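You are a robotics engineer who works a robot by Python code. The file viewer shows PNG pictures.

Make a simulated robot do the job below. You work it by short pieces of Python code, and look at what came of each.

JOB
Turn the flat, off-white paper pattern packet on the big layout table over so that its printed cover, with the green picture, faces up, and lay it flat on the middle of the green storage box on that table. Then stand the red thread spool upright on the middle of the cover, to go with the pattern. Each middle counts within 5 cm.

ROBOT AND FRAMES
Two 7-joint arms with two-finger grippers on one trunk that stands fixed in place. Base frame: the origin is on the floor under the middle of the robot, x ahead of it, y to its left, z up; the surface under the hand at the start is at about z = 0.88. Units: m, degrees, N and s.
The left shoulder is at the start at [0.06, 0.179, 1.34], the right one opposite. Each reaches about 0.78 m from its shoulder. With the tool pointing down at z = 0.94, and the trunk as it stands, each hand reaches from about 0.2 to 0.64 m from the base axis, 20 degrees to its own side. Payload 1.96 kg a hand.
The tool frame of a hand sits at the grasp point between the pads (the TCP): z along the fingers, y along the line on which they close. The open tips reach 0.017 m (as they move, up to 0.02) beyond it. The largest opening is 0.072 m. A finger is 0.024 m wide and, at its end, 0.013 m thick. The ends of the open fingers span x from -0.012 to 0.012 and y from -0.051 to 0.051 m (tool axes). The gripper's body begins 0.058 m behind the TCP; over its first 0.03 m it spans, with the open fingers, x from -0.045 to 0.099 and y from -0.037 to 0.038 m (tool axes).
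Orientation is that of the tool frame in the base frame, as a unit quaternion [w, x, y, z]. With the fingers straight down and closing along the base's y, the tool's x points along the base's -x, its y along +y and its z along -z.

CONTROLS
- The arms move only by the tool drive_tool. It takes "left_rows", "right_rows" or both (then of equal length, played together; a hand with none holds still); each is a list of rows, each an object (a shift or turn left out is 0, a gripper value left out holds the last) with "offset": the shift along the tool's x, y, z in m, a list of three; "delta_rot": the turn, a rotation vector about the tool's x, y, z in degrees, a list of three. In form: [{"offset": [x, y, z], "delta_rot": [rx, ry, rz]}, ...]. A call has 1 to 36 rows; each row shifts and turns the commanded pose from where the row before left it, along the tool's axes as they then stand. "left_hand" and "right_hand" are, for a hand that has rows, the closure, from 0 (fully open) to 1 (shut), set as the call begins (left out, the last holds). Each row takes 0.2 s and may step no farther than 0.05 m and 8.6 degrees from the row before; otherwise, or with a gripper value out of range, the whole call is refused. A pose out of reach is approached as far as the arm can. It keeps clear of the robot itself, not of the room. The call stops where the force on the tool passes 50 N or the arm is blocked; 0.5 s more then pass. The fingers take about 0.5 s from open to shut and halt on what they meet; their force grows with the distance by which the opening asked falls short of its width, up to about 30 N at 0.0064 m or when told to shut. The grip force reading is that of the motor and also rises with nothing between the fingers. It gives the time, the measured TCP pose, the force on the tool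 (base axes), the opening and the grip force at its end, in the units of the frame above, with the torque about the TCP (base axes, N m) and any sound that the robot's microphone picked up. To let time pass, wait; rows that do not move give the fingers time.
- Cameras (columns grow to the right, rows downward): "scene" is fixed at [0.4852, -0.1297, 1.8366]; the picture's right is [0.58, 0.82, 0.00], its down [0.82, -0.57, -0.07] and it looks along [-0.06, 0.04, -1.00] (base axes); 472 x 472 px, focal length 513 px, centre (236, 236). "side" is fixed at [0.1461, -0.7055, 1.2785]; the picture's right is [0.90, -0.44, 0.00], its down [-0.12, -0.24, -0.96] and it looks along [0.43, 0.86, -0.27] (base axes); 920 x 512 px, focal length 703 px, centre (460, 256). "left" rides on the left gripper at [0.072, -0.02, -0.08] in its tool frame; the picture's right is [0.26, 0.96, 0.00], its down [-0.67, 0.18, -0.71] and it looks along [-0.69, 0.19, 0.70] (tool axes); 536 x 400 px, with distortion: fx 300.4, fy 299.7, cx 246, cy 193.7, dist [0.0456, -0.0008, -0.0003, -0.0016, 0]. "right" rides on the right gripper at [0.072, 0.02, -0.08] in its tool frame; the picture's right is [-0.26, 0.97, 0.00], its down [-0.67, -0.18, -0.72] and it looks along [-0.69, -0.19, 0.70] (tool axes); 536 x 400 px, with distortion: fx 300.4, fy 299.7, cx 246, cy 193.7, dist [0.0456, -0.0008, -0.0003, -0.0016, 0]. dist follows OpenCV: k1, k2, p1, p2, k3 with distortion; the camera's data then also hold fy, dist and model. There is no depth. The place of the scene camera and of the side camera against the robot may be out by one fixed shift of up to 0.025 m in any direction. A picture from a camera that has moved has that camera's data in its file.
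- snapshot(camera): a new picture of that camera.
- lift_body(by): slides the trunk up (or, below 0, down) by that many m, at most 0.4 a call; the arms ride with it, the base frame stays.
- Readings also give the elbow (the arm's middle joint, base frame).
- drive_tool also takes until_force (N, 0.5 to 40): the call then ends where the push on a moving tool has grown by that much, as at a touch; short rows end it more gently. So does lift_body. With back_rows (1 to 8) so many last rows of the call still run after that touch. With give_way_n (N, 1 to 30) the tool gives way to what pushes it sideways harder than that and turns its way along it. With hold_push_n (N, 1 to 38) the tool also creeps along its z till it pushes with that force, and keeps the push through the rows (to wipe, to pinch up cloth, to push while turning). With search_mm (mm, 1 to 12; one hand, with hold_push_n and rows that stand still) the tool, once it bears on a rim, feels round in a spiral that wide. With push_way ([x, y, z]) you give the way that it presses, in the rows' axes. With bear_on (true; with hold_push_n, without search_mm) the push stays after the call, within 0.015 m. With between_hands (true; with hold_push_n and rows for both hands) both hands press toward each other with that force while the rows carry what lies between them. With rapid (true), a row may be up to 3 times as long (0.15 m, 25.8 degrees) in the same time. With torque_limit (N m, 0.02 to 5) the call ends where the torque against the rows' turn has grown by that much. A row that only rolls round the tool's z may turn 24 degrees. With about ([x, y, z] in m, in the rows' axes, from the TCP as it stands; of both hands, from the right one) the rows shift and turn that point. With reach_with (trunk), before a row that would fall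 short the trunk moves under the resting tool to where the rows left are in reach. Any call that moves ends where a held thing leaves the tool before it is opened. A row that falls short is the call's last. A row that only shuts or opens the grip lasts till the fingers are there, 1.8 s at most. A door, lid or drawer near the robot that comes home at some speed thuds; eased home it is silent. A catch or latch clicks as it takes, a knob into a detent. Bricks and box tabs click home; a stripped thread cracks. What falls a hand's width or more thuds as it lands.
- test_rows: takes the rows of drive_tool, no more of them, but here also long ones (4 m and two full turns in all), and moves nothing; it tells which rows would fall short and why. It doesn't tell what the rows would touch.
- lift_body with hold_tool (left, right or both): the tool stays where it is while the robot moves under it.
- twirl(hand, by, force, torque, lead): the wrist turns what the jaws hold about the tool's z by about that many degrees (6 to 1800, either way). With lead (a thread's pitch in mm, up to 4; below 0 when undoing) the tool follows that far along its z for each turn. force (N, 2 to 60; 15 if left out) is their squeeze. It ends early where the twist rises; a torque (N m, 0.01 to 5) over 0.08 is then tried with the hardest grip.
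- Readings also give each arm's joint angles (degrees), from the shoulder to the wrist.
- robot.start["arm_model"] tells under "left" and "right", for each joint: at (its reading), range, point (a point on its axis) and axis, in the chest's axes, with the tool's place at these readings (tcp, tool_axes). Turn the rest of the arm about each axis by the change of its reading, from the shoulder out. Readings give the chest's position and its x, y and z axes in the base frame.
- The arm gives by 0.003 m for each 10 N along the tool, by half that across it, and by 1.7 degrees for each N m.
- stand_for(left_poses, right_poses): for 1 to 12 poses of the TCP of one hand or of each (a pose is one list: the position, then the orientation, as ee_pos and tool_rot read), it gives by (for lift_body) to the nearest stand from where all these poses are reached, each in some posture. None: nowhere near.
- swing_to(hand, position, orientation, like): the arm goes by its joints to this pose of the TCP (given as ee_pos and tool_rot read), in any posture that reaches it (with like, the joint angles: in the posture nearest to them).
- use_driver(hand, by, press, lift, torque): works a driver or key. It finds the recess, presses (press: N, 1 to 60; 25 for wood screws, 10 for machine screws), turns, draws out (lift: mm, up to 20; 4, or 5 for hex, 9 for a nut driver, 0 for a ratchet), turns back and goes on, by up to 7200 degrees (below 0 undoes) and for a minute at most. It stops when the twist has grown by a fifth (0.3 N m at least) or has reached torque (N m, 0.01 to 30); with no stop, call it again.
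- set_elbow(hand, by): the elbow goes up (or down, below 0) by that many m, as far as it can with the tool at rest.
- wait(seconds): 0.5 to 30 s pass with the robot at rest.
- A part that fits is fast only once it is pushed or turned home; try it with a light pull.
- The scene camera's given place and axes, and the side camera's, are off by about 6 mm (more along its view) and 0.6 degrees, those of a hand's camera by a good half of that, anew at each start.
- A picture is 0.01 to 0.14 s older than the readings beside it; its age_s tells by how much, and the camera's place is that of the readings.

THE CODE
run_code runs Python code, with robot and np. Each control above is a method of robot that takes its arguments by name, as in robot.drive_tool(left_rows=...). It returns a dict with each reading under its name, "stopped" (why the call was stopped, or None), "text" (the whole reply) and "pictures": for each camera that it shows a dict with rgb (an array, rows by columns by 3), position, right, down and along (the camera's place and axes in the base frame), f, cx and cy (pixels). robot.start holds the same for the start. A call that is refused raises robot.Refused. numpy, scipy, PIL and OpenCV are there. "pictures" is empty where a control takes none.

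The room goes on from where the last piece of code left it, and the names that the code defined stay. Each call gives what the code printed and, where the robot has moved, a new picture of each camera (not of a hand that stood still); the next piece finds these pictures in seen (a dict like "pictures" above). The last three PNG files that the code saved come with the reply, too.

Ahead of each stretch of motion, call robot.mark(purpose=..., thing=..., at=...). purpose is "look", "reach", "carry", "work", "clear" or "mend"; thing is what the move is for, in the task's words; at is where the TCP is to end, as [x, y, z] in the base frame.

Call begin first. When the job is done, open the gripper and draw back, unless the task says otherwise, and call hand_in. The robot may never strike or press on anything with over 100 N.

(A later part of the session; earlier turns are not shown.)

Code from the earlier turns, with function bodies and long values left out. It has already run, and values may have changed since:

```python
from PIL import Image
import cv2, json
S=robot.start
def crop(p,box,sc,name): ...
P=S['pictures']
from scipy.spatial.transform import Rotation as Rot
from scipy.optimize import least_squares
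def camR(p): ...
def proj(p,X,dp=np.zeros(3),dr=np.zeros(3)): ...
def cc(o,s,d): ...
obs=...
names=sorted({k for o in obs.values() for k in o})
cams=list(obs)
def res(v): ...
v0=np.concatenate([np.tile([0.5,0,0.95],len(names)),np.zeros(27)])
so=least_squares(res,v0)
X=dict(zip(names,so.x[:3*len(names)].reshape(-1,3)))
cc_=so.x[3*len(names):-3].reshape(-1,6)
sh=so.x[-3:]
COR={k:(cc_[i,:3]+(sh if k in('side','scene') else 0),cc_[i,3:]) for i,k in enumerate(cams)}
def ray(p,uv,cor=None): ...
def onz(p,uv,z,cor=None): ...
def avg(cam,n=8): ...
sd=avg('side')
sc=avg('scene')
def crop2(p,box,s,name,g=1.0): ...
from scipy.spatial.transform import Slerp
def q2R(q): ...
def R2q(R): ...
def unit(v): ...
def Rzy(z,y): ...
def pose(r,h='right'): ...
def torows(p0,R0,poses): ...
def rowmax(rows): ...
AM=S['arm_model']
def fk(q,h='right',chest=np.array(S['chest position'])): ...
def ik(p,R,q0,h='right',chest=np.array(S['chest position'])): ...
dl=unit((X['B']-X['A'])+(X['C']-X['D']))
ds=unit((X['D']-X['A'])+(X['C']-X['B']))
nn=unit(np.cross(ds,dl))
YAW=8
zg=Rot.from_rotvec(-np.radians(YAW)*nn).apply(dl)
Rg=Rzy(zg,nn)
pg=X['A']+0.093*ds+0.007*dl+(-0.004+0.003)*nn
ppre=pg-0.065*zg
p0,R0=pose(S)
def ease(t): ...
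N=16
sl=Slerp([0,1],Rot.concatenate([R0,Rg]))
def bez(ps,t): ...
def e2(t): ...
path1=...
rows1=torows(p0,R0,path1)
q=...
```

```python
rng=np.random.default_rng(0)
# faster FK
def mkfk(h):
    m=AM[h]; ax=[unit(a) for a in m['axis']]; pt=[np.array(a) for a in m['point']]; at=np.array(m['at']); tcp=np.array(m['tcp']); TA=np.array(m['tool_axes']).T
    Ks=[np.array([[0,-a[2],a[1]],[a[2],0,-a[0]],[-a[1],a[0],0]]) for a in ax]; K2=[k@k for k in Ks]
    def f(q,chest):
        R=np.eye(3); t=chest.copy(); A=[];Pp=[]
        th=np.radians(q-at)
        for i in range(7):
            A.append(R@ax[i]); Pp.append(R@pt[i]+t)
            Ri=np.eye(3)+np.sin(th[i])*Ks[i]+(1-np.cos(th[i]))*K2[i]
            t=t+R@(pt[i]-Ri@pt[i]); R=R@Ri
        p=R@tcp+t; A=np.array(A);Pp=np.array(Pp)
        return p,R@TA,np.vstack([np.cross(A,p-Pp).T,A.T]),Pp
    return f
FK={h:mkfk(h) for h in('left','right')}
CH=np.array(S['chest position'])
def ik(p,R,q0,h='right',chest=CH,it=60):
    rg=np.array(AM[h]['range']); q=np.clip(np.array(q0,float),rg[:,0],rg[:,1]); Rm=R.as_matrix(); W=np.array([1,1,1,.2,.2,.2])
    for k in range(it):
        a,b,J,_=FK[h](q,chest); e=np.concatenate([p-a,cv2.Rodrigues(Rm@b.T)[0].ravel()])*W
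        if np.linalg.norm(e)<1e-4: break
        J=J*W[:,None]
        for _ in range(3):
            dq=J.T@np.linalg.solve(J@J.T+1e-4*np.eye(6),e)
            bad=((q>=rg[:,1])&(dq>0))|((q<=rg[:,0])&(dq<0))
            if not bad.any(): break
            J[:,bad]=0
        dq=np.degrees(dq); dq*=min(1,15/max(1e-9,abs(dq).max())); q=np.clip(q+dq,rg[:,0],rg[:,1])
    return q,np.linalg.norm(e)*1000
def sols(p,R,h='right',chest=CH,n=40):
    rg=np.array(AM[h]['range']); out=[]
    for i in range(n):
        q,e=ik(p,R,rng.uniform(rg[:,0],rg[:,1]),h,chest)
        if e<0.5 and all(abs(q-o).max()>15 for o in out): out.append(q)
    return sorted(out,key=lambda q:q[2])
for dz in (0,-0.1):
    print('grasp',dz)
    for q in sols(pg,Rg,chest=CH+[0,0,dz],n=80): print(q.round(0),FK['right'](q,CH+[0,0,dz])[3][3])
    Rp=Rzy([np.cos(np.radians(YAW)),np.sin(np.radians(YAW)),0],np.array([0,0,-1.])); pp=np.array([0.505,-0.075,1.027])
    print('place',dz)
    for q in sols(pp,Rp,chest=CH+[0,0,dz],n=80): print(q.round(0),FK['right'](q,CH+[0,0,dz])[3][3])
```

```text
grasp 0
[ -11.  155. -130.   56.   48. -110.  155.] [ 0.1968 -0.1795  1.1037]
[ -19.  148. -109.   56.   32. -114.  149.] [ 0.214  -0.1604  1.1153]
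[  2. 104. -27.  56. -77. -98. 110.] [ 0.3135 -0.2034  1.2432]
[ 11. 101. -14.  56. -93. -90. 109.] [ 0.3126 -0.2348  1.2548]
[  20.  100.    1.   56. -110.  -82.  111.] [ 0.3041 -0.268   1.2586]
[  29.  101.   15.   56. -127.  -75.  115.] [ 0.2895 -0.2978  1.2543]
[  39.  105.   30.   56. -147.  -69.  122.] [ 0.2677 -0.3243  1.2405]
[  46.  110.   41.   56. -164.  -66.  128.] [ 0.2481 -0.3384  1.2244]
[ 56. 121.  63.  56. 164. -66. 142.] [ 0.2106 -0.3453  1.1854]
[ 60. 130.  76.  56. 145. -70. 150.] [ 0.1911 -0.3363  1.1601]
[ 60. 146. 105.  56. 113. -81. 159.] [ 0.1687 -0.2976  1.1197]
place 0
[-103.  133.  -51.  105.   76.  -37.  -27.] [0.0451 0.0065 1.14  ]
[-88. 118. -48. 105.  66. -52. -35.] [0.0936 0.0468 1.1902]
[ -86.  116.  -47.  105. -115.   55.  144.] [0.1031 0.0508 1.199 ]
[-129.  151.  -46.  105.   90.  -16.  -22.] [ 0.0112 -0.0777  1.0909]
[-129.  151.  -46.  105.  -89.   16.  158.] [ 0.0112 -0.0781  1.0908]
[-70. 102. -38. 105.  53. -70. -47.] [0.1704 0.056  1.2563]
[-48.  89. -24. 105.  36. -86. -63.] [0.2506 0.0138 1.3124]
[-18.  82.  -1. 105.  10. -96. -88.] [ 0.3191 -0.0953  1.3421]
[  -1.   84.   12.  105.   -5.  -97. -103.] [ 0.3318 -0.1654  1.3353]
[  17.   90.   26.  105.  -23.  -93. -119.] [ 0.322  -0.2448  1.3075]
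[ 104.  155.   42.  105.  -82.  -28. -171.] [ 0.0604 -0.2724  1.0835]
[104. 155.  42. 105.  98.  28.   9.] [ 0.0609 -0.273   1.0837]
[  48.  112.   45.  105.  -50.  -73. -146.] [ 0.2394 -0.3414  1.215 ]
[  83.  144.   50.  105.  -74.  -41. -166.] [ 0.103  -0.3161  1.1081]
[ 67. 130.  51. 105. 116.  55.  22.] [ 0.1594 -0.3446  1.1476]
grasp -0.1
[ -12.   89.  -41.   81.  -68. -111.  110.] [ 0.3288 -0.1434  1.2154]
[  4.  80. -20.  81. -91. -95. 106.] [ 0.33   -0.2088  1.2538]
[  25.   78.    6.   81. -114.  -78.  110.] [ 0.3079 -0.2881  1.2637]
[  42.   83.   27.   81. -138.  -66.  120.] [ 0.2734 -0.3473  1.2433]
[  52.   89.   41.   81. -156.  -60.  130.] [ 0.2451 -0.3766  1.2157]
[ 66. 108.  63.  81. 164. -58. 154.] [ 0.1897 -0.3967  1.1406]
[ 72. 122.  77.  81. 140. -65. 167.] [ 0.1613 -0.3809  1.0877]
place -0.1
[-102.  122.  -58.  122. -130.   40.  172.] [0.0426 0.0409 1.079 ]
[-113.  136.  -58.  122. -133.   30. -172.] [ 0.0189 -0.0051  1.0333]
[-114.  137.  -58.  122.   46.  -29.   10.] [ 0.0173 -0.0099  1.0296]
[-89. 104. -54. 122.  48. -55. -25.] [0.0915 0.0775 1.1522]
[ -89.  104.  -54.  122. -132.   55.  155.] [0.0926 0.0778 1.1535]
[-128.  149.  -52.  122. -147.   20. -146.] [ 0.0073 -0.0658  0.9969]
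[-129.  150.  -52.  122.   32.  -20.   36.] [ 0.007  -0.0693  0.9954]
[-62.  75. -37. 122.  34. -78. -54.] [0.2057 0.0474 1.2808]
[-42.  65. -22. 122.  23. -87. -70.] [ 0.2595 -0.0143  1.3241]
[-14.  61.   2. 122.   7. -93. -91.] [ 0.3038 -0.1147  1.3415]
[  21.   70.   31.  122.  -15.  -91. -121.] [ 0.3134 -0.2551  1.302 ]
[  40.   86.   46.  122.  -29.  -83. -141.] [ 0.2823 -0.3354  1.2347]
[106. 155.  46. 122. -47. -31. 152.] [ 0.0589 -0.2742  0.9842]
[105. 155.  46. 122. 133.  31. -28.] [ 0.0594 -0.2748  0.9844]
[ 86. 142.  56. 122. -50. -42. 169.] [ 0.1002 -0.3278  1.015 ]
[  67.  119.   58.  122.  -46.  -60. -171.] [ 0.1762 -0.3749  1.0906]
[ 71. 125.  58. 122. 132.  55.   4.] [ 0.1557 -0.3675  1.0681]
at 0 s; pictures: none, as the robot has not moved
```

```python
qs=np.array(S['right_joint angles'])
qpre,e=ik(ppre,Rg,[25,98,1,52,-108,-86,108]); print(qpre,e)
def posik(p,q):
    q=q.copy()
    for k in range(30):
        a,b,J,_=FK['right'](q,CH); idx=[0,1,3]
        q[idx]+=np.degrees(np.linalg.solve(J[:3,idx],p-a))
    return q
N=22; path1=[]; q=qs.copy(); Q1=[]
a0,b0,_,_=FK['right'](qs,CH); print(a0-p0,(Rot.from_matrix(b0)*R0.inv()).as_rotvec(degrees=True))
for i in range(1,N+1):
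    t=e2(i/N)
    t6=1-(1-t)**1.25; t5=t**1.5
    q[2]=qs[2]+(qpre[2]-qs[2])*t; q[4]=qs[4]+(qpre[4]-qs[4])*t5; q[5]=qs[5]+(qpre[5]-qs[5])*t6; q[6]=qs[6]+(qpre[6]-qs[6])*t5
    p=bez([p0,p0+[0.0,-0.01,-0.13],ppre-0.06*zg+[-0.01,0,0.02],ppre],t)
    q=posik(p,q); a,b,_,pts=FK['right'](q,CH); path1.append((p,Rot.from_matrix(b))); Q1.append(q.copy())
    print(p,q.round(0),'z',b[:,2].round(2),'x',b[:,0].round(2),'wrist',pts[5].round(3))
path1[-1]=(ppre,Rg)
rows1=torows(p0,R0,path1); print(rowmax(rows1)); print([round(np.linalg.norm(r['delta_rot']),1) for r in rows1])
print(robot.test_rows(right_rows=rows1)['text'])
```

```text
[  25.5849   99.0244   -3.5738   53.3678 -112.431   -89.0156  112.5491] 0.07372318306995722
[-0.0016 -0.0001  0.001 ] [-0.0747 -0.2269  0.0113]
[ 0.4147 -0.2269  1.2489] [ 13.  10.   5. 118.  -2.  50.  -6.] z [ 0.04 -0.01 -1.  ] x [-1.    0.   -0.04] wrist [ 0.407 -0.225  1.437]
[ 0.4149 -0.2279  1.2367] [ 12.  10.   5. 120.  -3.  45.  -5.] z [ 0.09 -0.03 -1.  ] x [-1.    0.   -0.09] wrist [ 0.398 -0.222  1.424]
[ 0.4155 -0.2292  1.2224] [ 12.  10.   5. 124.  -4.  38.  -3.] z [ 0.14 -0.05 -0.99] x [-0.99  0.   -0.14] wrist [ 0.389 -0.22   1.408]
[ 0.4163 -0.2306  1.2063] [ 11.  11.   4. 127.  -7.  31.  -1.] z [ 0.19 -0.07 -0.98] x [-0.98  0.01 -0.2 ] wrist [ 0.38  -0.217  1.39 ]
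[ 0.4176 -0.2322  1.1888] [ 11.  13.   4. 129. -10.  23.   2.] z [ 0.25 -0.08 -0.96] x [-0.97  0.01 -0.25] wrist [ 0.37  -0.217  1.37 ]
[ 0.4193 -0.2338  1.1702] [ 11.  15.   3. 132. -13.  15.   6.] z [ 0.31 -0.09 -0.95] x [-0.95  0.01 -0.31] wrist [ 0.361 -0.218  1.348]
[ 0.4214 -0.2354  1.1507] [ 11.  18.   3. 134. -18.   7.  11.] z [ 0.37 -0.07 -0.93] x [-0.93  0.03 -0.37] wrist [ 0.353 -0.221  1.325]
[ 0.4239 -0.2369  1.1307] [ 12.  22.   2. 135. -22.  -2.  16.] z [ 0.42 -0.05 -0.91] x [-0.9   0.05 -0.42] wrist [ 0.345 -0.228  1.301]
[ 0.4268 -0.2381  1.1106] [ 14.  27.   2. 135. -28. -11.  22.] z [ 0.47  0.   -0.88] x [-0.88  0.1  -0.47] wrist [ 0.338 -0.238  1.276]
[ 0.4301 -0.2388  1.0907] [ 16.  33.   1. 134. -34. -20.  28.] z [ 0.53  0.07 -0.85] x [-0.84  0.17 -0.51] wrist [ 0.331 -0.251  1.25 ]
[ 0.4335 -0.2391  1.0715] [ 19.  39.   1. 132. -41. -29.  35.] z [ 0.57  0.14 -0.81] x [-0.81  0.25 -0.53] wrist [ 0.326 -0.266  1.223]
[ 0.4371 -0.2386  1.0531] [ 22.  46.   0. 129. -47. -37.  43.] z [ 0.61  0.24 -0.75] x [-0.78  0.35 -0.53] wrist [ 0.322 -0.283  1.195]
[ 0.4408 -0.2375  1.036 ] [ 25.  53.  -0. 125. -55. -45.  51.] z [ 0.65  0.33 -0.68] x [-0.75  0.44 -0.5 ] wrist [ 0.319 -0.3    1.165]
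[ 0.4444 -0.2355  1.0203] [ 28.  60.  -1. 119. -62. -53.  58.] z [ 0.67  0.43 -0.6 ] x [-0.73  0.52 -0.44] wrist [ 0.318 -0.317  1.133]
[ 0.4479 -0.2327  1.0063] [ 30.  67.  -1. 112. -69. -60.  66.] z [ 0.67  0.54 -0.51] x [-0.73  0.57 -0.37] wrist [ 0.321 -0.333  1.102]
[ 0.4512 -0.2292  0.9939] [ 31.  74.  -2. 104. -77. -66.  74.] z [ 0.65  0.64 -0.41] x [-0.76  0.58 -0.3 ] wrist [ 0.328 -0.349  1.071]
[ 0.4542 -0.225   0.9834] [ 31.  80.  -2.  95. -84. -72.  82.] z [ 0.6   0.73 -0.33] x [-0.8   0.55 -0.23] wrist [ 0.341 -0.362  1.045]
[ 0.4568 -0.2203  0.9747] [ 31.  85.  -2.  85. -91. -77.  89.] z [ 0.52  0.82 -0.26] x [-0.86  0.49 -0.17] wrist [ 0.359 -0.374  1.023]
[ 0.4591 -0.2153  0.9677] [ 30.  90.  -3.  76. -97. -82.  96.] z [ 0.41  0.88 -0.22] x [-0.91  0.39 -0.13] wrist [ 0.382 -0.382  1.009]
[ 0.4611 -0.2103  0.9623] [  29.   94.   -3.   67. -103.  -85.  102.] z [ 0.3   0.93 -0.21] x [-0.95  0.28 -0.1 ] wrist [ 0.405 -0.386  1.001]
[ 0.4626 -0.2054  0.9582] [  27.   97.   -3.   59. -108.  -88.  108.] z [ 0.18  0.96 -0.22] x [-0.98  0.17 -0.07] wrist [ 0.428 -0.386  1.   ]
[ 0.4638 -0.2011  0.9553] [  26.   99.   -4.   53. -112.  -89.  113.] z [ 0.09  0.96 -0.25] x [-1.    0.08 -0.04] wrist [ 0.447 -0.382  1.002]
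(22, np.float64(0.02034204072114304), np.float64(9.44819766225114))
[np.float64(2.6), np.float64(2.9), np.float64(3.2), np.float64(3.4), np.float64(3.5), np.float64(3.5), np.float64(3.7), np.float64(4.2), np.float64(5.1), np.float64(6.3), np.float64(7.4), np.float64(8.5), np.float64(9.2), np.float64(9.4), np.float64(9.3), np.float64(8.9), np.float64(8.4), np.float64(8.0), np.float64(7.6), np.float64(7.3), np.float64(6.7), np.float64(5.8)]
every row is in reach
at 0 s; pictures: scene, side
```

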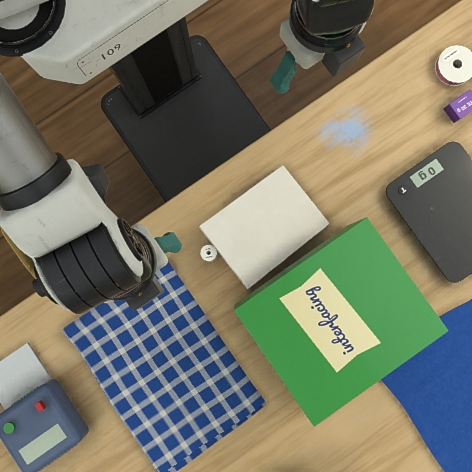

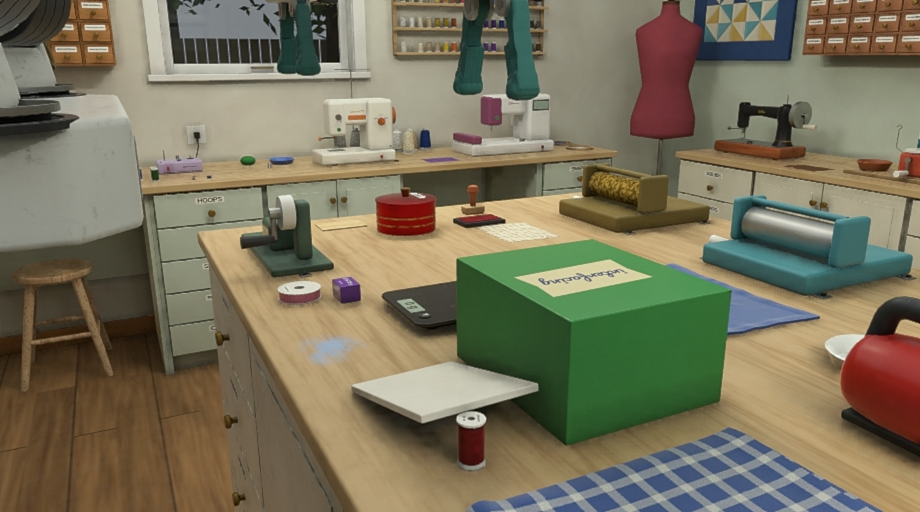

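```python
N=26; path1=[]; q=qs.copy()
for i in range(1,N+1):
    t=e2(i/N); t6=1-(1-t)**1.25; t5=t**1.5
    q[2]=qs[2]+(qpre[2]-qs[2])*t; q[4]=qs[4]+(qpre[4]-qs[4])*t5; q[5]=qs[5]+(qpre[5]-qs[5])*t6; q[6]=qs[6]+(qpre[6]-qs[6])*t5
    p=bez([p0,p0+[0.0,-0.01,-0.13],ppre-0.06*zg+[-0.01,0,0.02],ppre],t)
    q=posik(p,q); a,b,_,pts=FK['right'](q,CH); path1.append((p,Rot.from_matrix(b)))
path1[-1]=(ppre,Rg)
rows1=torows(p0,R0,path1); print(rowmax(rows1))
tt=robot.test_rows(right_rows=rows1)['text']; print(tt)
if 'every row' in tt:
    robot.mark(purpose='reach',thing='paper pattern packet',at=[float(a) for a in pg])
    r=robot.drive_tool(right_rows=rows1,right_hand=0.5); print(r['text'])
```

```text
(26, np.float64(0.017195752514114527), np.float64(7.992680177715122))
every row is in reach
time: 6.5
left_ee_pos: [0.3344, 0.0658, 1.2717]
left_tool_rot: [0.0, 0.001, 1.0, 0.0]
left_contact_force: [0.2, 0.6, 0.7]
left_wrist_torque: [0.0, 0.03, 0.01]
left_finger_gap: 0.0721
left_grip_force: 0.1
left_joint angles: [-20.1, -3.7, 2.2, 128.5, 0.2, 55.1, 22.2]
left_elbow: [0.0768, 0.1705, 1.6119]
right_ee_pos: [0.4622, -0.2013, 0.9563]
right_tool_rot: [0.039, 0.019, 0.791, 0.61]
right_contact_force: [-0.5, 0.0, -0.9]
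right_wrist_torque: [0.01, -0.01, -0.01]
right_finger_gap: 0.0361
right_grip_force: 0.2
right_joint angles: [38.7, 99.4, 17.5, 55.5, -137.2, -79.1, 118.0]
right_elbow: [0.2732, -0.3349, 1.2648]
right joints allow a turn about the tool's z of: [60.0, -300.0]
trunk travel left (down, up): [-0.885, 0.105]
chest position: [0.0029, -0.0009, 1.3398]
chest axes: [[1.0, 0.0, -0.0015], [0.0, 1.0, 0.0009], [0.0015, -0.0009, 1.0]]
at 6 s; pictures: scene, right, side
```

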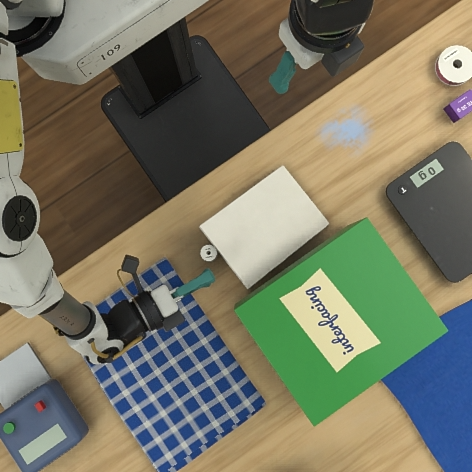

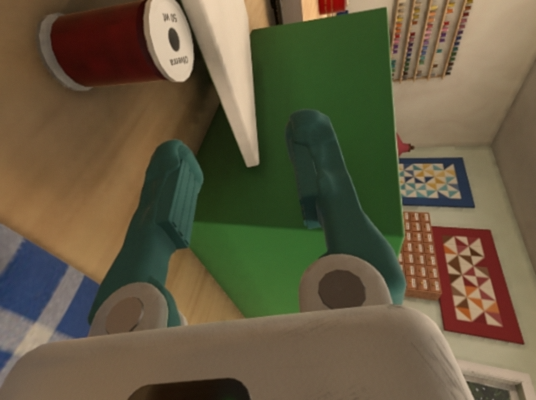

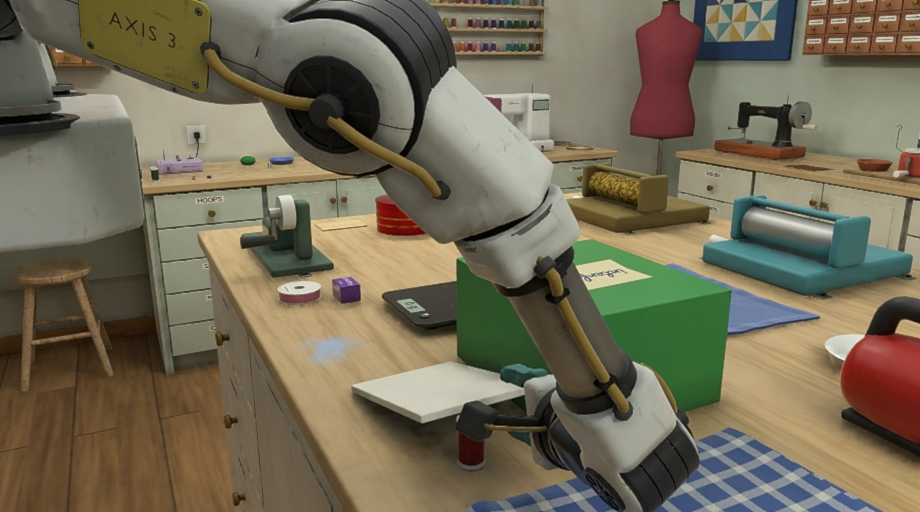

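```python
pr1=avg('right',4); sc1=seen['scene']; sd1=seen['side']
def overlay(p,pts,box,s,name,cor=None,g=1.0):
    a=(255*(p['rgb']/255.)**g).astype(np.uint8)
    im=np.array(Image.fromarray(a).crop(box).resize(((box[2]-box[0])*s,(box[3]-box[1])*s),Image.BICUBIC))
    for n,x in pts.items():
        uv=proj(p,x,*(cor or ()))[0]; c=tuple(int(v) for v in (uv-box[:2])*s)
        cv2.drawMarker(im,c,(255,0,255),cv2.MARKER_CROSS,12,1); cv2.putText(im,n,(c[0]+6,c[1]-6),0,0.5,(0,255,255),1)
    Image.fromarray(im).save(name)
pts={'D':X['D'],'Db':X['D']-0.008*nn,'S':X['S'],'E':X['E'],'Eb':X['Eb'],'F':X['F'],'C':X['C'],'m':X['A']+0.05*ds,'mb':X['A']+0.05*ds-0.008*nn}
overlay(pr1,pts,(120,0,420,260),4,'a.png',g=0.7)
pc,Rc=pose(r)
tp={'t':pc+Rc.apply([0,0.025,0.02]),'tcp':pc+Rc.apply([0,0.03,0]),'cam':pr1['position'],'b':pc+Rc.apply([0,0.038,-0.058])}
overlay(sc1,tp,(90,220,270,370),6,'b.png',COR['scene'])
crop2(pr1,(130,0,270,120),8,'c.png',0.5)
```

```text
at 6 s; pictures: a.png, b.png, c.png
```

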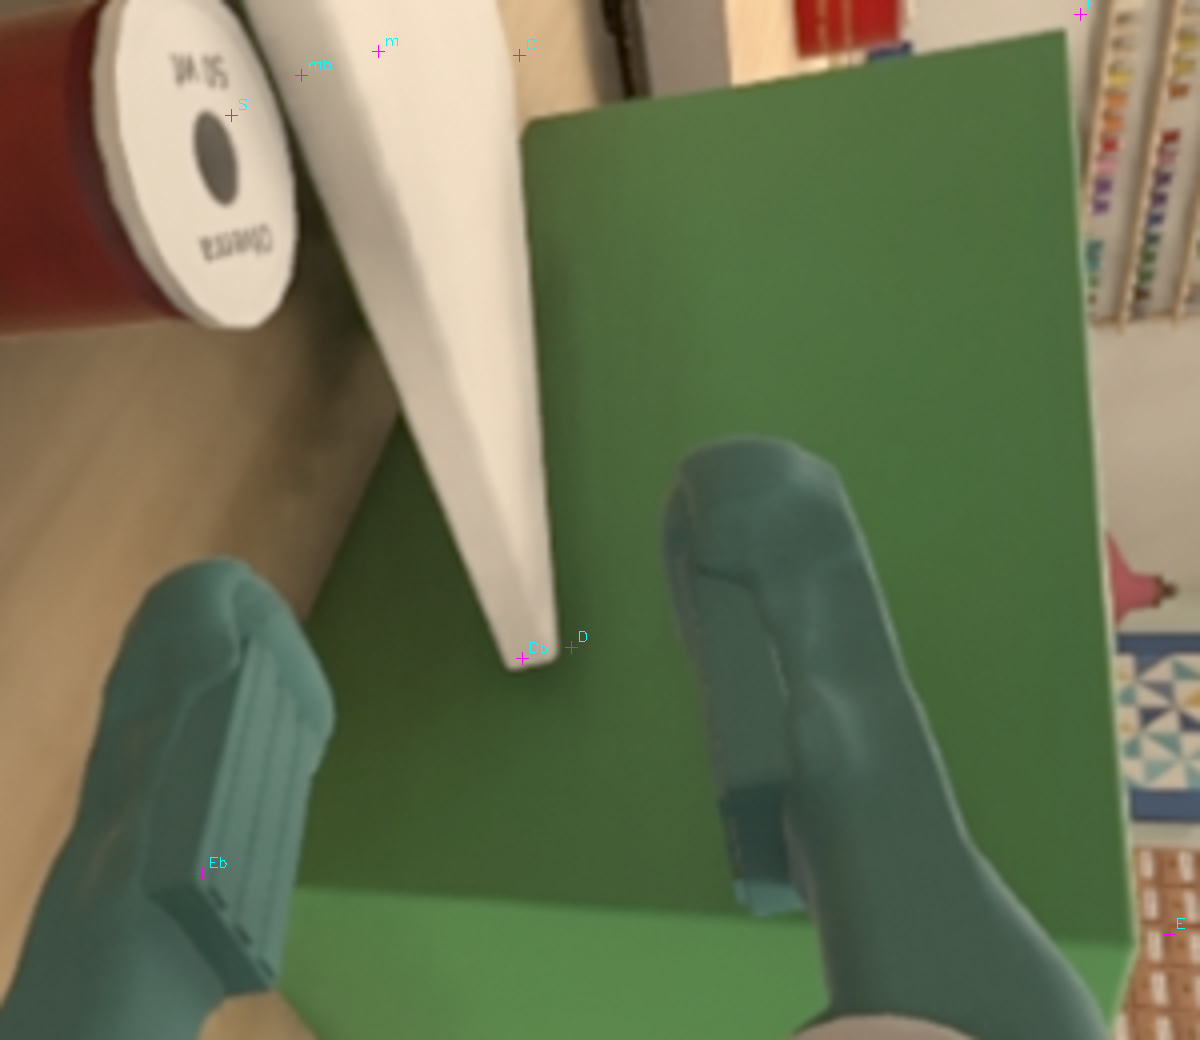

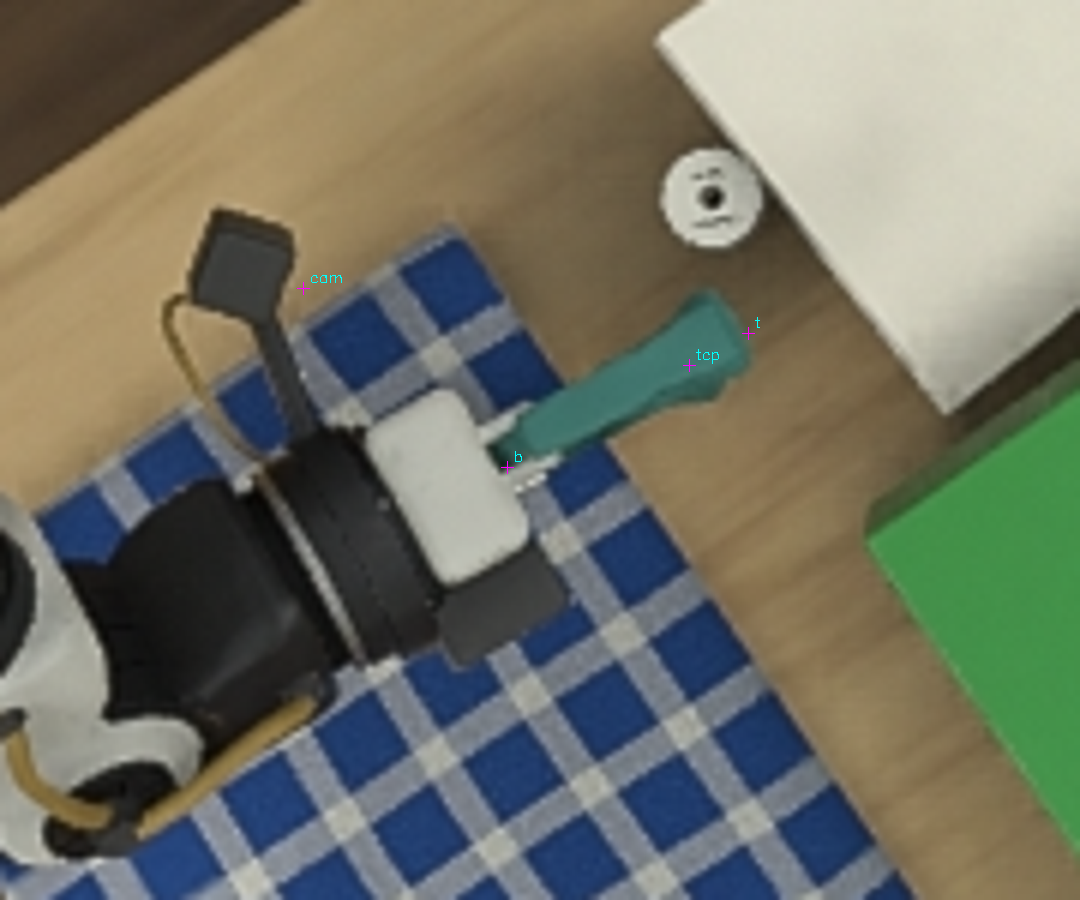

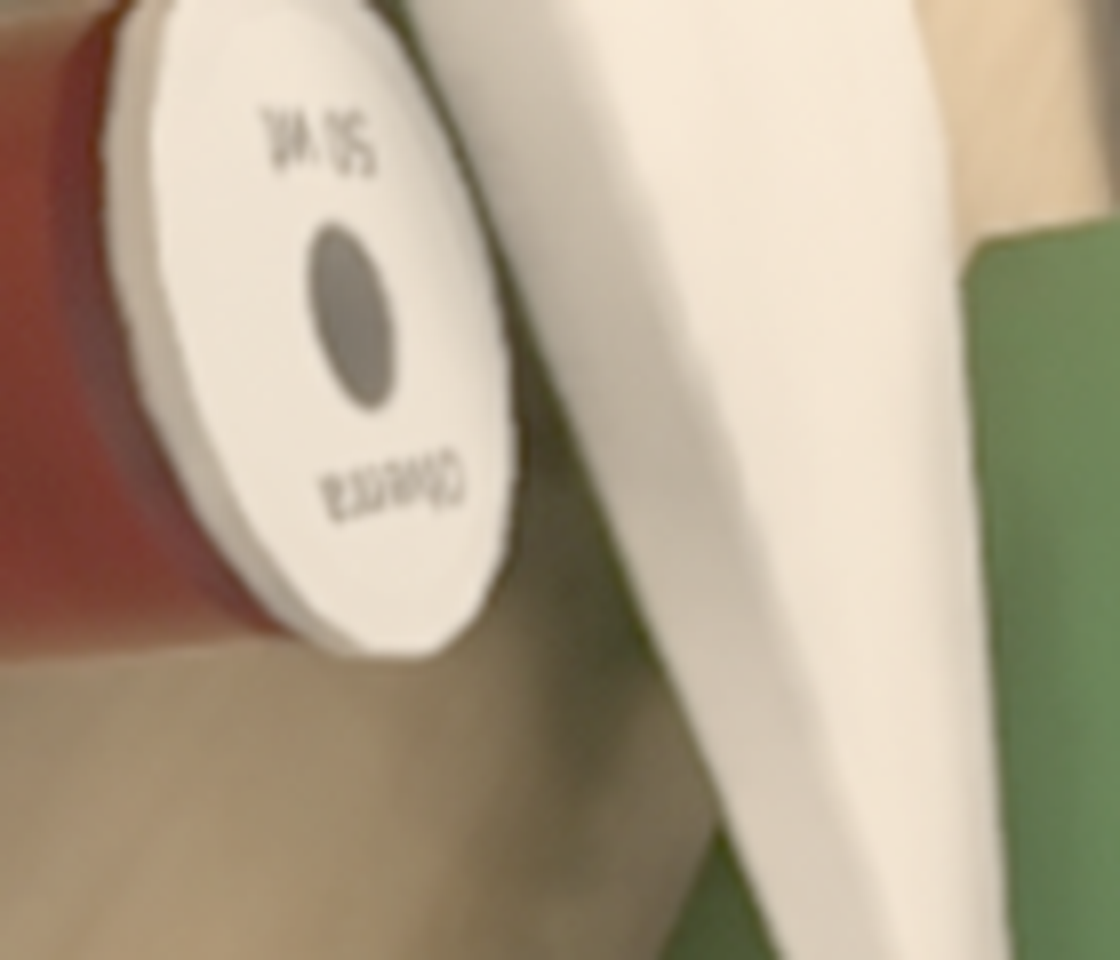

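```python
views=[(k,P[k],obs[k]) for k in cams]+[('right',pr1,cc((120,0),4,dict(S=(217,158),D=(557,657),E=(1136,945),F=(1064,30))))]
def getcor(k,p,c,sh):
    i=cams.index(k)
    if k in('side','scene'): return c[i,:3]+sh,c[i,3:]
    return camR(p)@c[i,:3],camR(p)@c[i,3:]
def res2(v):
    X=dict(zip(names,v[:3*len(names)].reshape(-1,3))); c=v[3*len(names):-3].reshape(-1,6); sh=v[-3:]
    r=[sh/0.013]
    for k,p,o in views:
        co=getcor(k,p,c,sh)
        r.append(((proj(p,np.array([X[n] for n in o]),*co)-np.array(list(o.values())))/0.6).ravel())
    for i,k in enumerate(cams):
        fixed=k in('side','scene')
        r.append(c[i,:3]/(0.005 if fixed else 0.0025)); r.append(c[i,3:]/np.radians(0.45 if fixed else 0.25))
    zs=np.array([X[n][2] for n in ['E','F','G','H','L1','L2','L3','L4']]); r.append((zs-zs.mean())/0.0005)
    r.append((X['E']-X['Eb'])[:2]/0.0005); r.append((X['F']-X['Fb'])[:2]/0.0005); r.append([(X['Eb'][2]-X['Fb'][2])/0.0005])
    return np.concatenate(r)
so2=least_squares(res2,so.x)
X2=dict(zip(names,so2.x[:3*len(names)].reshape(-1,3)))
for n in names: print(n,X2[n],(X2[n]-X[n])*1000)
C2=so2.x[3*len(names):-3].reshape(-1,6); sh2=so2.x[-3:]; print(C2,sh2,so2.cost)
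cor=lambda k,p:getcor(k,p,C2,sh2)
# pad corners, to check the hand camera against the fingers
g=r['right_finger_gap']/2
tp={f'{i}{j}{k}':pc+Rc.apply([i*0.01,j*g,k*0.013]) for i in(-1,1) for j in(-1,1) for k in(-1,1)}
overlay(pr1,tp,(120,80,380,280),4,'a.png',cor('right',pr1),g=0.6)
```

```text
A [ 0.3785 -0.1497  0.9377] [ 1.598   0.2621 -4.0001]
B [0.3686 0.0445 0.8869] [ 1.4897  1.855  -4.5166]
C [0.506  0.0519 0.8874] [ 2.4761  1.826  -4.4448]
D [ 0.517  -0.1422  0.938 ] [ 2.2247  0.3212 -3.7465]
E [ 0.5291 -0.1803  1.0188] [ 2.45   -0.2007 -3.2191]
Eb [ 0.5295 -0.1803  0.8809] [ 2.4134 -0.1473 -4.3134]
F [0.5305 0.0794 1.0185] [ 2.6224  1.9028 -3.3907]
Fb [0.5305 0.0793 0.8809] [ 2.6092  1.9284 -4.3539]
G [0.7491 0.0793 1.0189] [ 4.3954  2.0499 -3.2254]
H [ 0.7474 -0.181   1.0185] [ 4.1009 -0.1977 -3.1266]
L1 [ 0.5551 -0.111   1.0192] [ 2.7363  0.3429 -3.3354]
L2 [ 0.5532 -0.0292  1.0191] [ 2.6855  1.2098 -3.3735]
L3 [ 0.704  -0.0193  1.0191] [ 3.9942  1.2354 -3.3245]
L4 [ 0.7009 -0.1034  1.0191] [ 3.8636  0.5381 -3.3436]
Rb [0.3993 0.424  0.8972] [ 1.5742  5.4962 -4.7527]
S [ 0.4265 -0.1632  0.9291] [ 2.3827  0.1026 -4.1414]
[[-0.0019  0.0005 -0.0033  0.0027  0.0047 -0.0009]
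 [ 0.0012 -0.0025  0.0029  0.0018 -0.0027  0.0025]
 [-0.0008 -0.0003 -0.0013 -0.001   0.0005 -0.0021]
 [ 0.0013  0.0001  0.0026 -0.0017  0.0001  0.0009]] [-0.0051 -0.0139 -0.0028] 10.708794990611931
at 6 s; pictures: a.png
```

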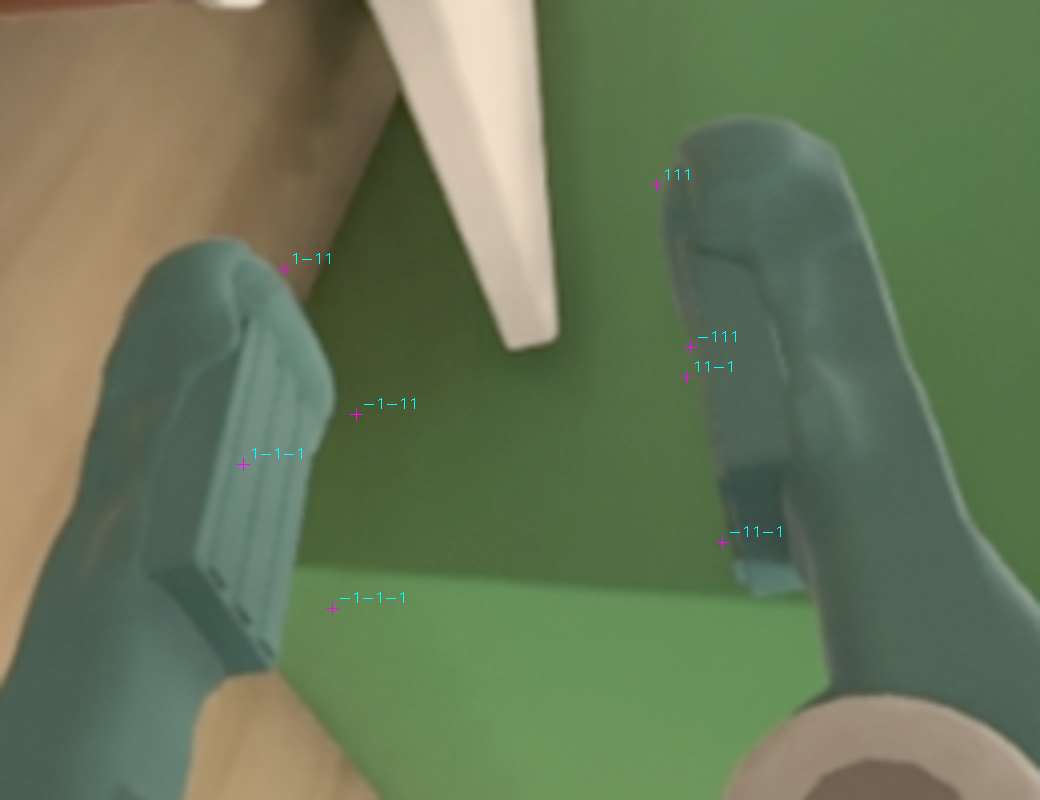

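```python
X=X2
dl=unit((X['B']-X['A'])+(X['C']-X['D'])); ds=unit((X['D']-X['A'])+(X['C']-X['B'])); nn=unit(np.cross(ds,dl))
zg=Rot.from_rotvec(-np.radians(YAW)*nn).apply(dl); Rg=Rzy(zg,nn)
pg=X['A']+0.091*ds+0.008*dl+(-0.004+0.0025)*nn
print(pg,'spool in tool',Rg.inv().apply(X['S']-pg),'E',Rg.inv().apply(X['E']-pg),Rg.inv().apply(X['Eb']-pg))
def line(p0,R0,p1,R1,N,f=e2):
    sl=Slerp([0,1],Rot.concatenate([R0,R1])); return [(p0+(p1-p0)*f(i/N),sl(f(i/N))) for i in range(1,N+1)]
rows=torows(pc,Rc,line(pc,Rc,pg,Rg,7))
r=robot.drive_tool(right_rows=rows); print(r['text'])
```

```text
[ 0.469  -0.1374  0.9345] spool in tool [ 0.0405 -0.011  -0.0272] E [-0.0665  0.0698 -0.0571] [-0.0616 -0.0637 -0.0227]
time: 8.3
left_ee_pos: [0.3344, 0.0661, 1.2717]
left_tool_rot: [0.0, 0.001, 1.0, 0.0]
left_contact_force: [-0.8, 0.3, -0.1]
left_wrist_torque: [0.0, 0.02, -0.02]
left_finger_gap: 0.0721
left_grip_force: 0.0
left_joint angles: [-20.1, -3.7, 2.2, 128.5, 0.2, 55.1, 22.2]
left_elbow: [0.0768, 0.1705, 1.6119]
right_ee_pos: [0.4701, -0.1376, 0.9353]
right_tool_rot: [0.039, 0.019, 0.791, 0.61]
right_contact_force: [0.3, -0.7, -0.3]
right_wrist_torque: [-0.01, 0.04, -0.01]
right_finger_gap: 0.0361
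right_grip_force: 0.0
right_joint angles: [33.3, 103.0, 21.1, 55.9, -135.3, -72.3, 117.3]
right_elbow: [0.281, -0.3076, 1.248]
right joints allow a turn about the tool's z of: [60.0, -300.0]
trunk travel left (down, up): [-0.885, 0.105]
chest position: [0.0029, -0.0006, 1.3397]
chest axes: [[1.0, 0.0, -0.0016], [0.0, 1.0, 0.0007], [0.0016, -0.0007, 1.0]]
at 8 s; pictures: scene, right, side
```

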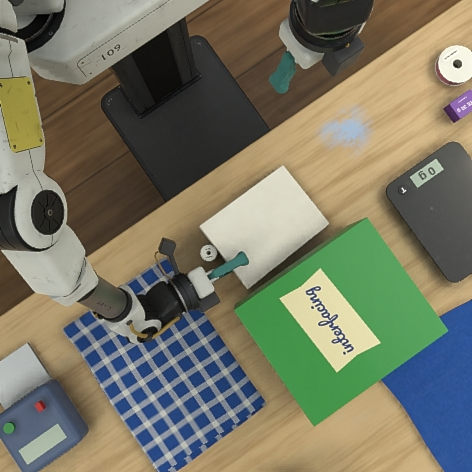

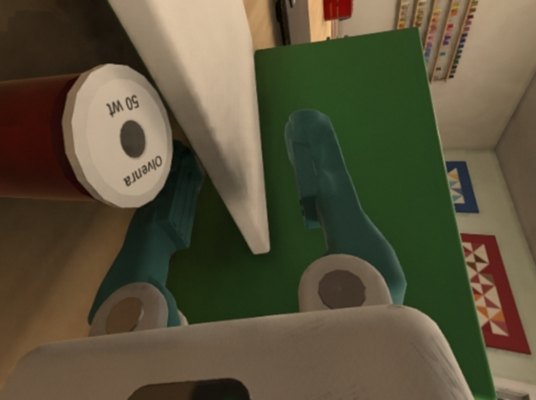

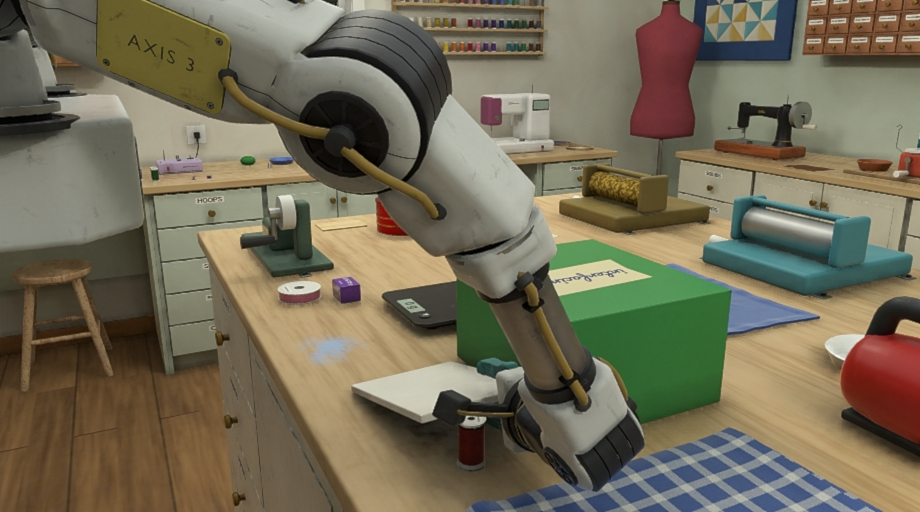

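```python
pr2=seen['right']
r=robot.drive_tool(right_rows=[{}]*3,right_hand=1.0); print(r['text'])
r_grip=r
```

```text
time: 9.7
left_ee_pos: [0.3345, 0.0661, 1.2717]
left_tool_rot: [0.0, 0.001, 1.0, 0.0]
left_contact_force: [-0.7, -0.5, 1.1]
left_mean force: [-0.14, -0.08, 0.05]
left_wrist_torque: [0.0, 0.0, -0.01]
left_finger_gap: 0.0721
left_grip_force: 0.0
left_joint angles: [-20.1, -3.7, 2.2, 128.5, 0.2, 55.1, 22.2]
left_elbow: [0.0768, 0.1705, 1.6119]
right_ee_pos: [0.4703, -0.1377, 0.9351]
right_tool_rot: [0.041, 0.018, 0.788, 0.614]
right_contact_force: [0.8, -0.7, -0.3]
right_mean force: [0.0, -0.1, -0.1]
right_wrist_torque: [0.06, 0.03, -0.05]
right_finger_gap: 0.0089
right_grip_force: 30.0
right_joint angles: [33.3, 103.5, 21.3, 55.1, -135.3, -72.9, 117.2]
right_elbow: [0.2789, -0.3085, 1.246]
right joints allow a turn about the tool's z of: [60.0, -300.0]
trunk travel left (down, up): [-0.885, 0.105]
chest position: [0.003, -0.0006, 1.3396]
chest axes: [[1.0, 0.0, -0.0016], [0.0, 1.0, 0.0007], [0.0016, -0.0007, 1.0]]
at 10 s; pictures: scene, right, side
```

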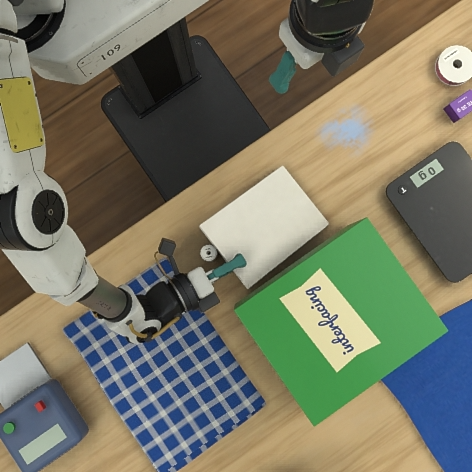

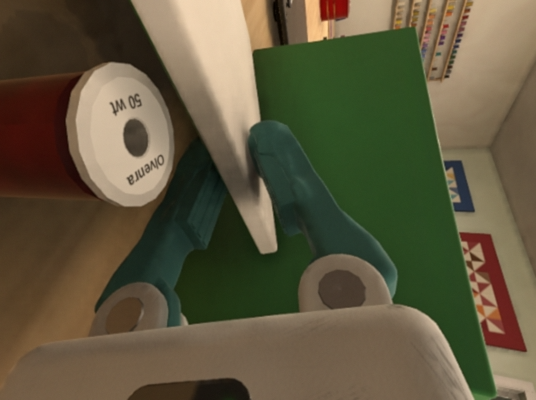

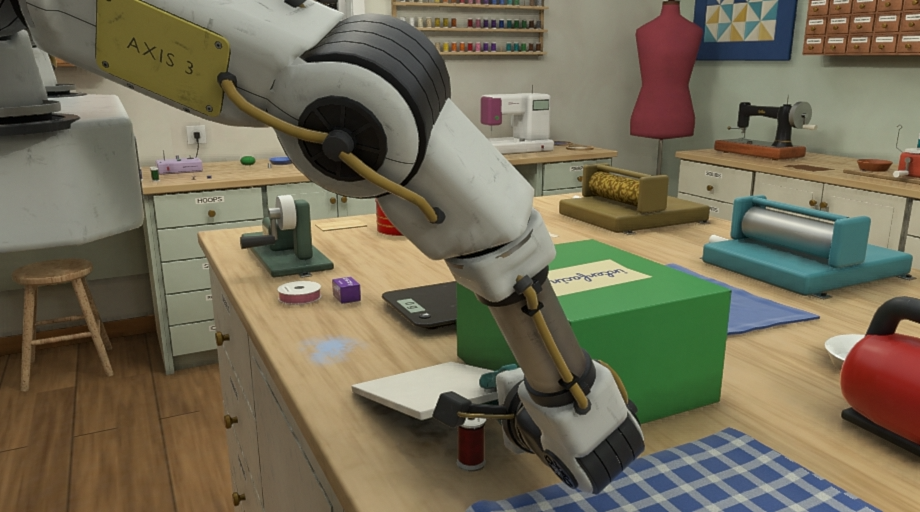

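```python
pc,Rc=pose(r); pr3=seen['right']
PK={n:Rc.inv().apply(X[n]+(0.003*nn if n in'AD' else 0)-pc) for n in 'ABCD'}
print(PK)
BC=np.mean([X[n] for n in 'EFGH'],0); print('box centre',BC)
robot.mark(purpose='carry',thing='paper pattern packet',at=[0.508,-0.028,1.024])
path=line(pc,Rc,pc+np.array([-0.016,0.005,0.085]),Rc,7)
r=robot.drive_tool(right_rows=torows(pc,Rc,path)); print(r['text'])
```

```text
{'A': array([ 0.0903,  0.0046, -0.0202]), 'B': array([0.1177, 0.0002, 0.1789]), 'C': array([-0.0186, -0.0005,  0.1979]), 'D': array([-0.047 ,  0.0037, -0.001 ])}
box centre [ 0.6391 -0.0507  1.0187]
time: 11.5
left_ee_pos: [0.3344, 0.0661, 1.2717]
left_tool_rot: [0.0, 0.001, 1.0, 0.0]
left_contact_force: [0.2, 0.4, 0.2]
left_wrist_torque: [0.0, 0.0, 0.03]
left_finger_gap: 0.0721
left_grip_force: 0.0
left_joint angles: [-20.1, -3.7, 2.2, 128.5, 0.2, 55.1, 22.2]
left_elbow: [0.0761, 0.1732, 1.6086]
right_ee_pos: [0.4546, -0.132, 1.0195]
right_tool_rot: [0.038, 0.022, 0.789, 0.613]
right_contact_force: [-0.5, -0.7, -0.4]
right_wrist_torque: [-0.04, -0.01, -0.02]
right_finger_gap: 0.0089
right_grip_force: 29.8
right_joint angles: [39.4, 83.4, 23.2, 83.1, -133.1, -65.7, 114.3]
right_elbow: [0.2796, -0.3418, 1.3404]
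right joints allow a turn about the tool's z of: [60.0, -300.0]
trunk travel left (down, up): [-0.885, 0.105]
chest position: [0.0029, -0.0006, 1.3394]
chest axes: [[1.0, 0.0, -0.0015], [0.0, 1.0, 0.0007], [0.0015, -0.0007, 1.0]]
at 12 s; pictures: scene, right, side
```

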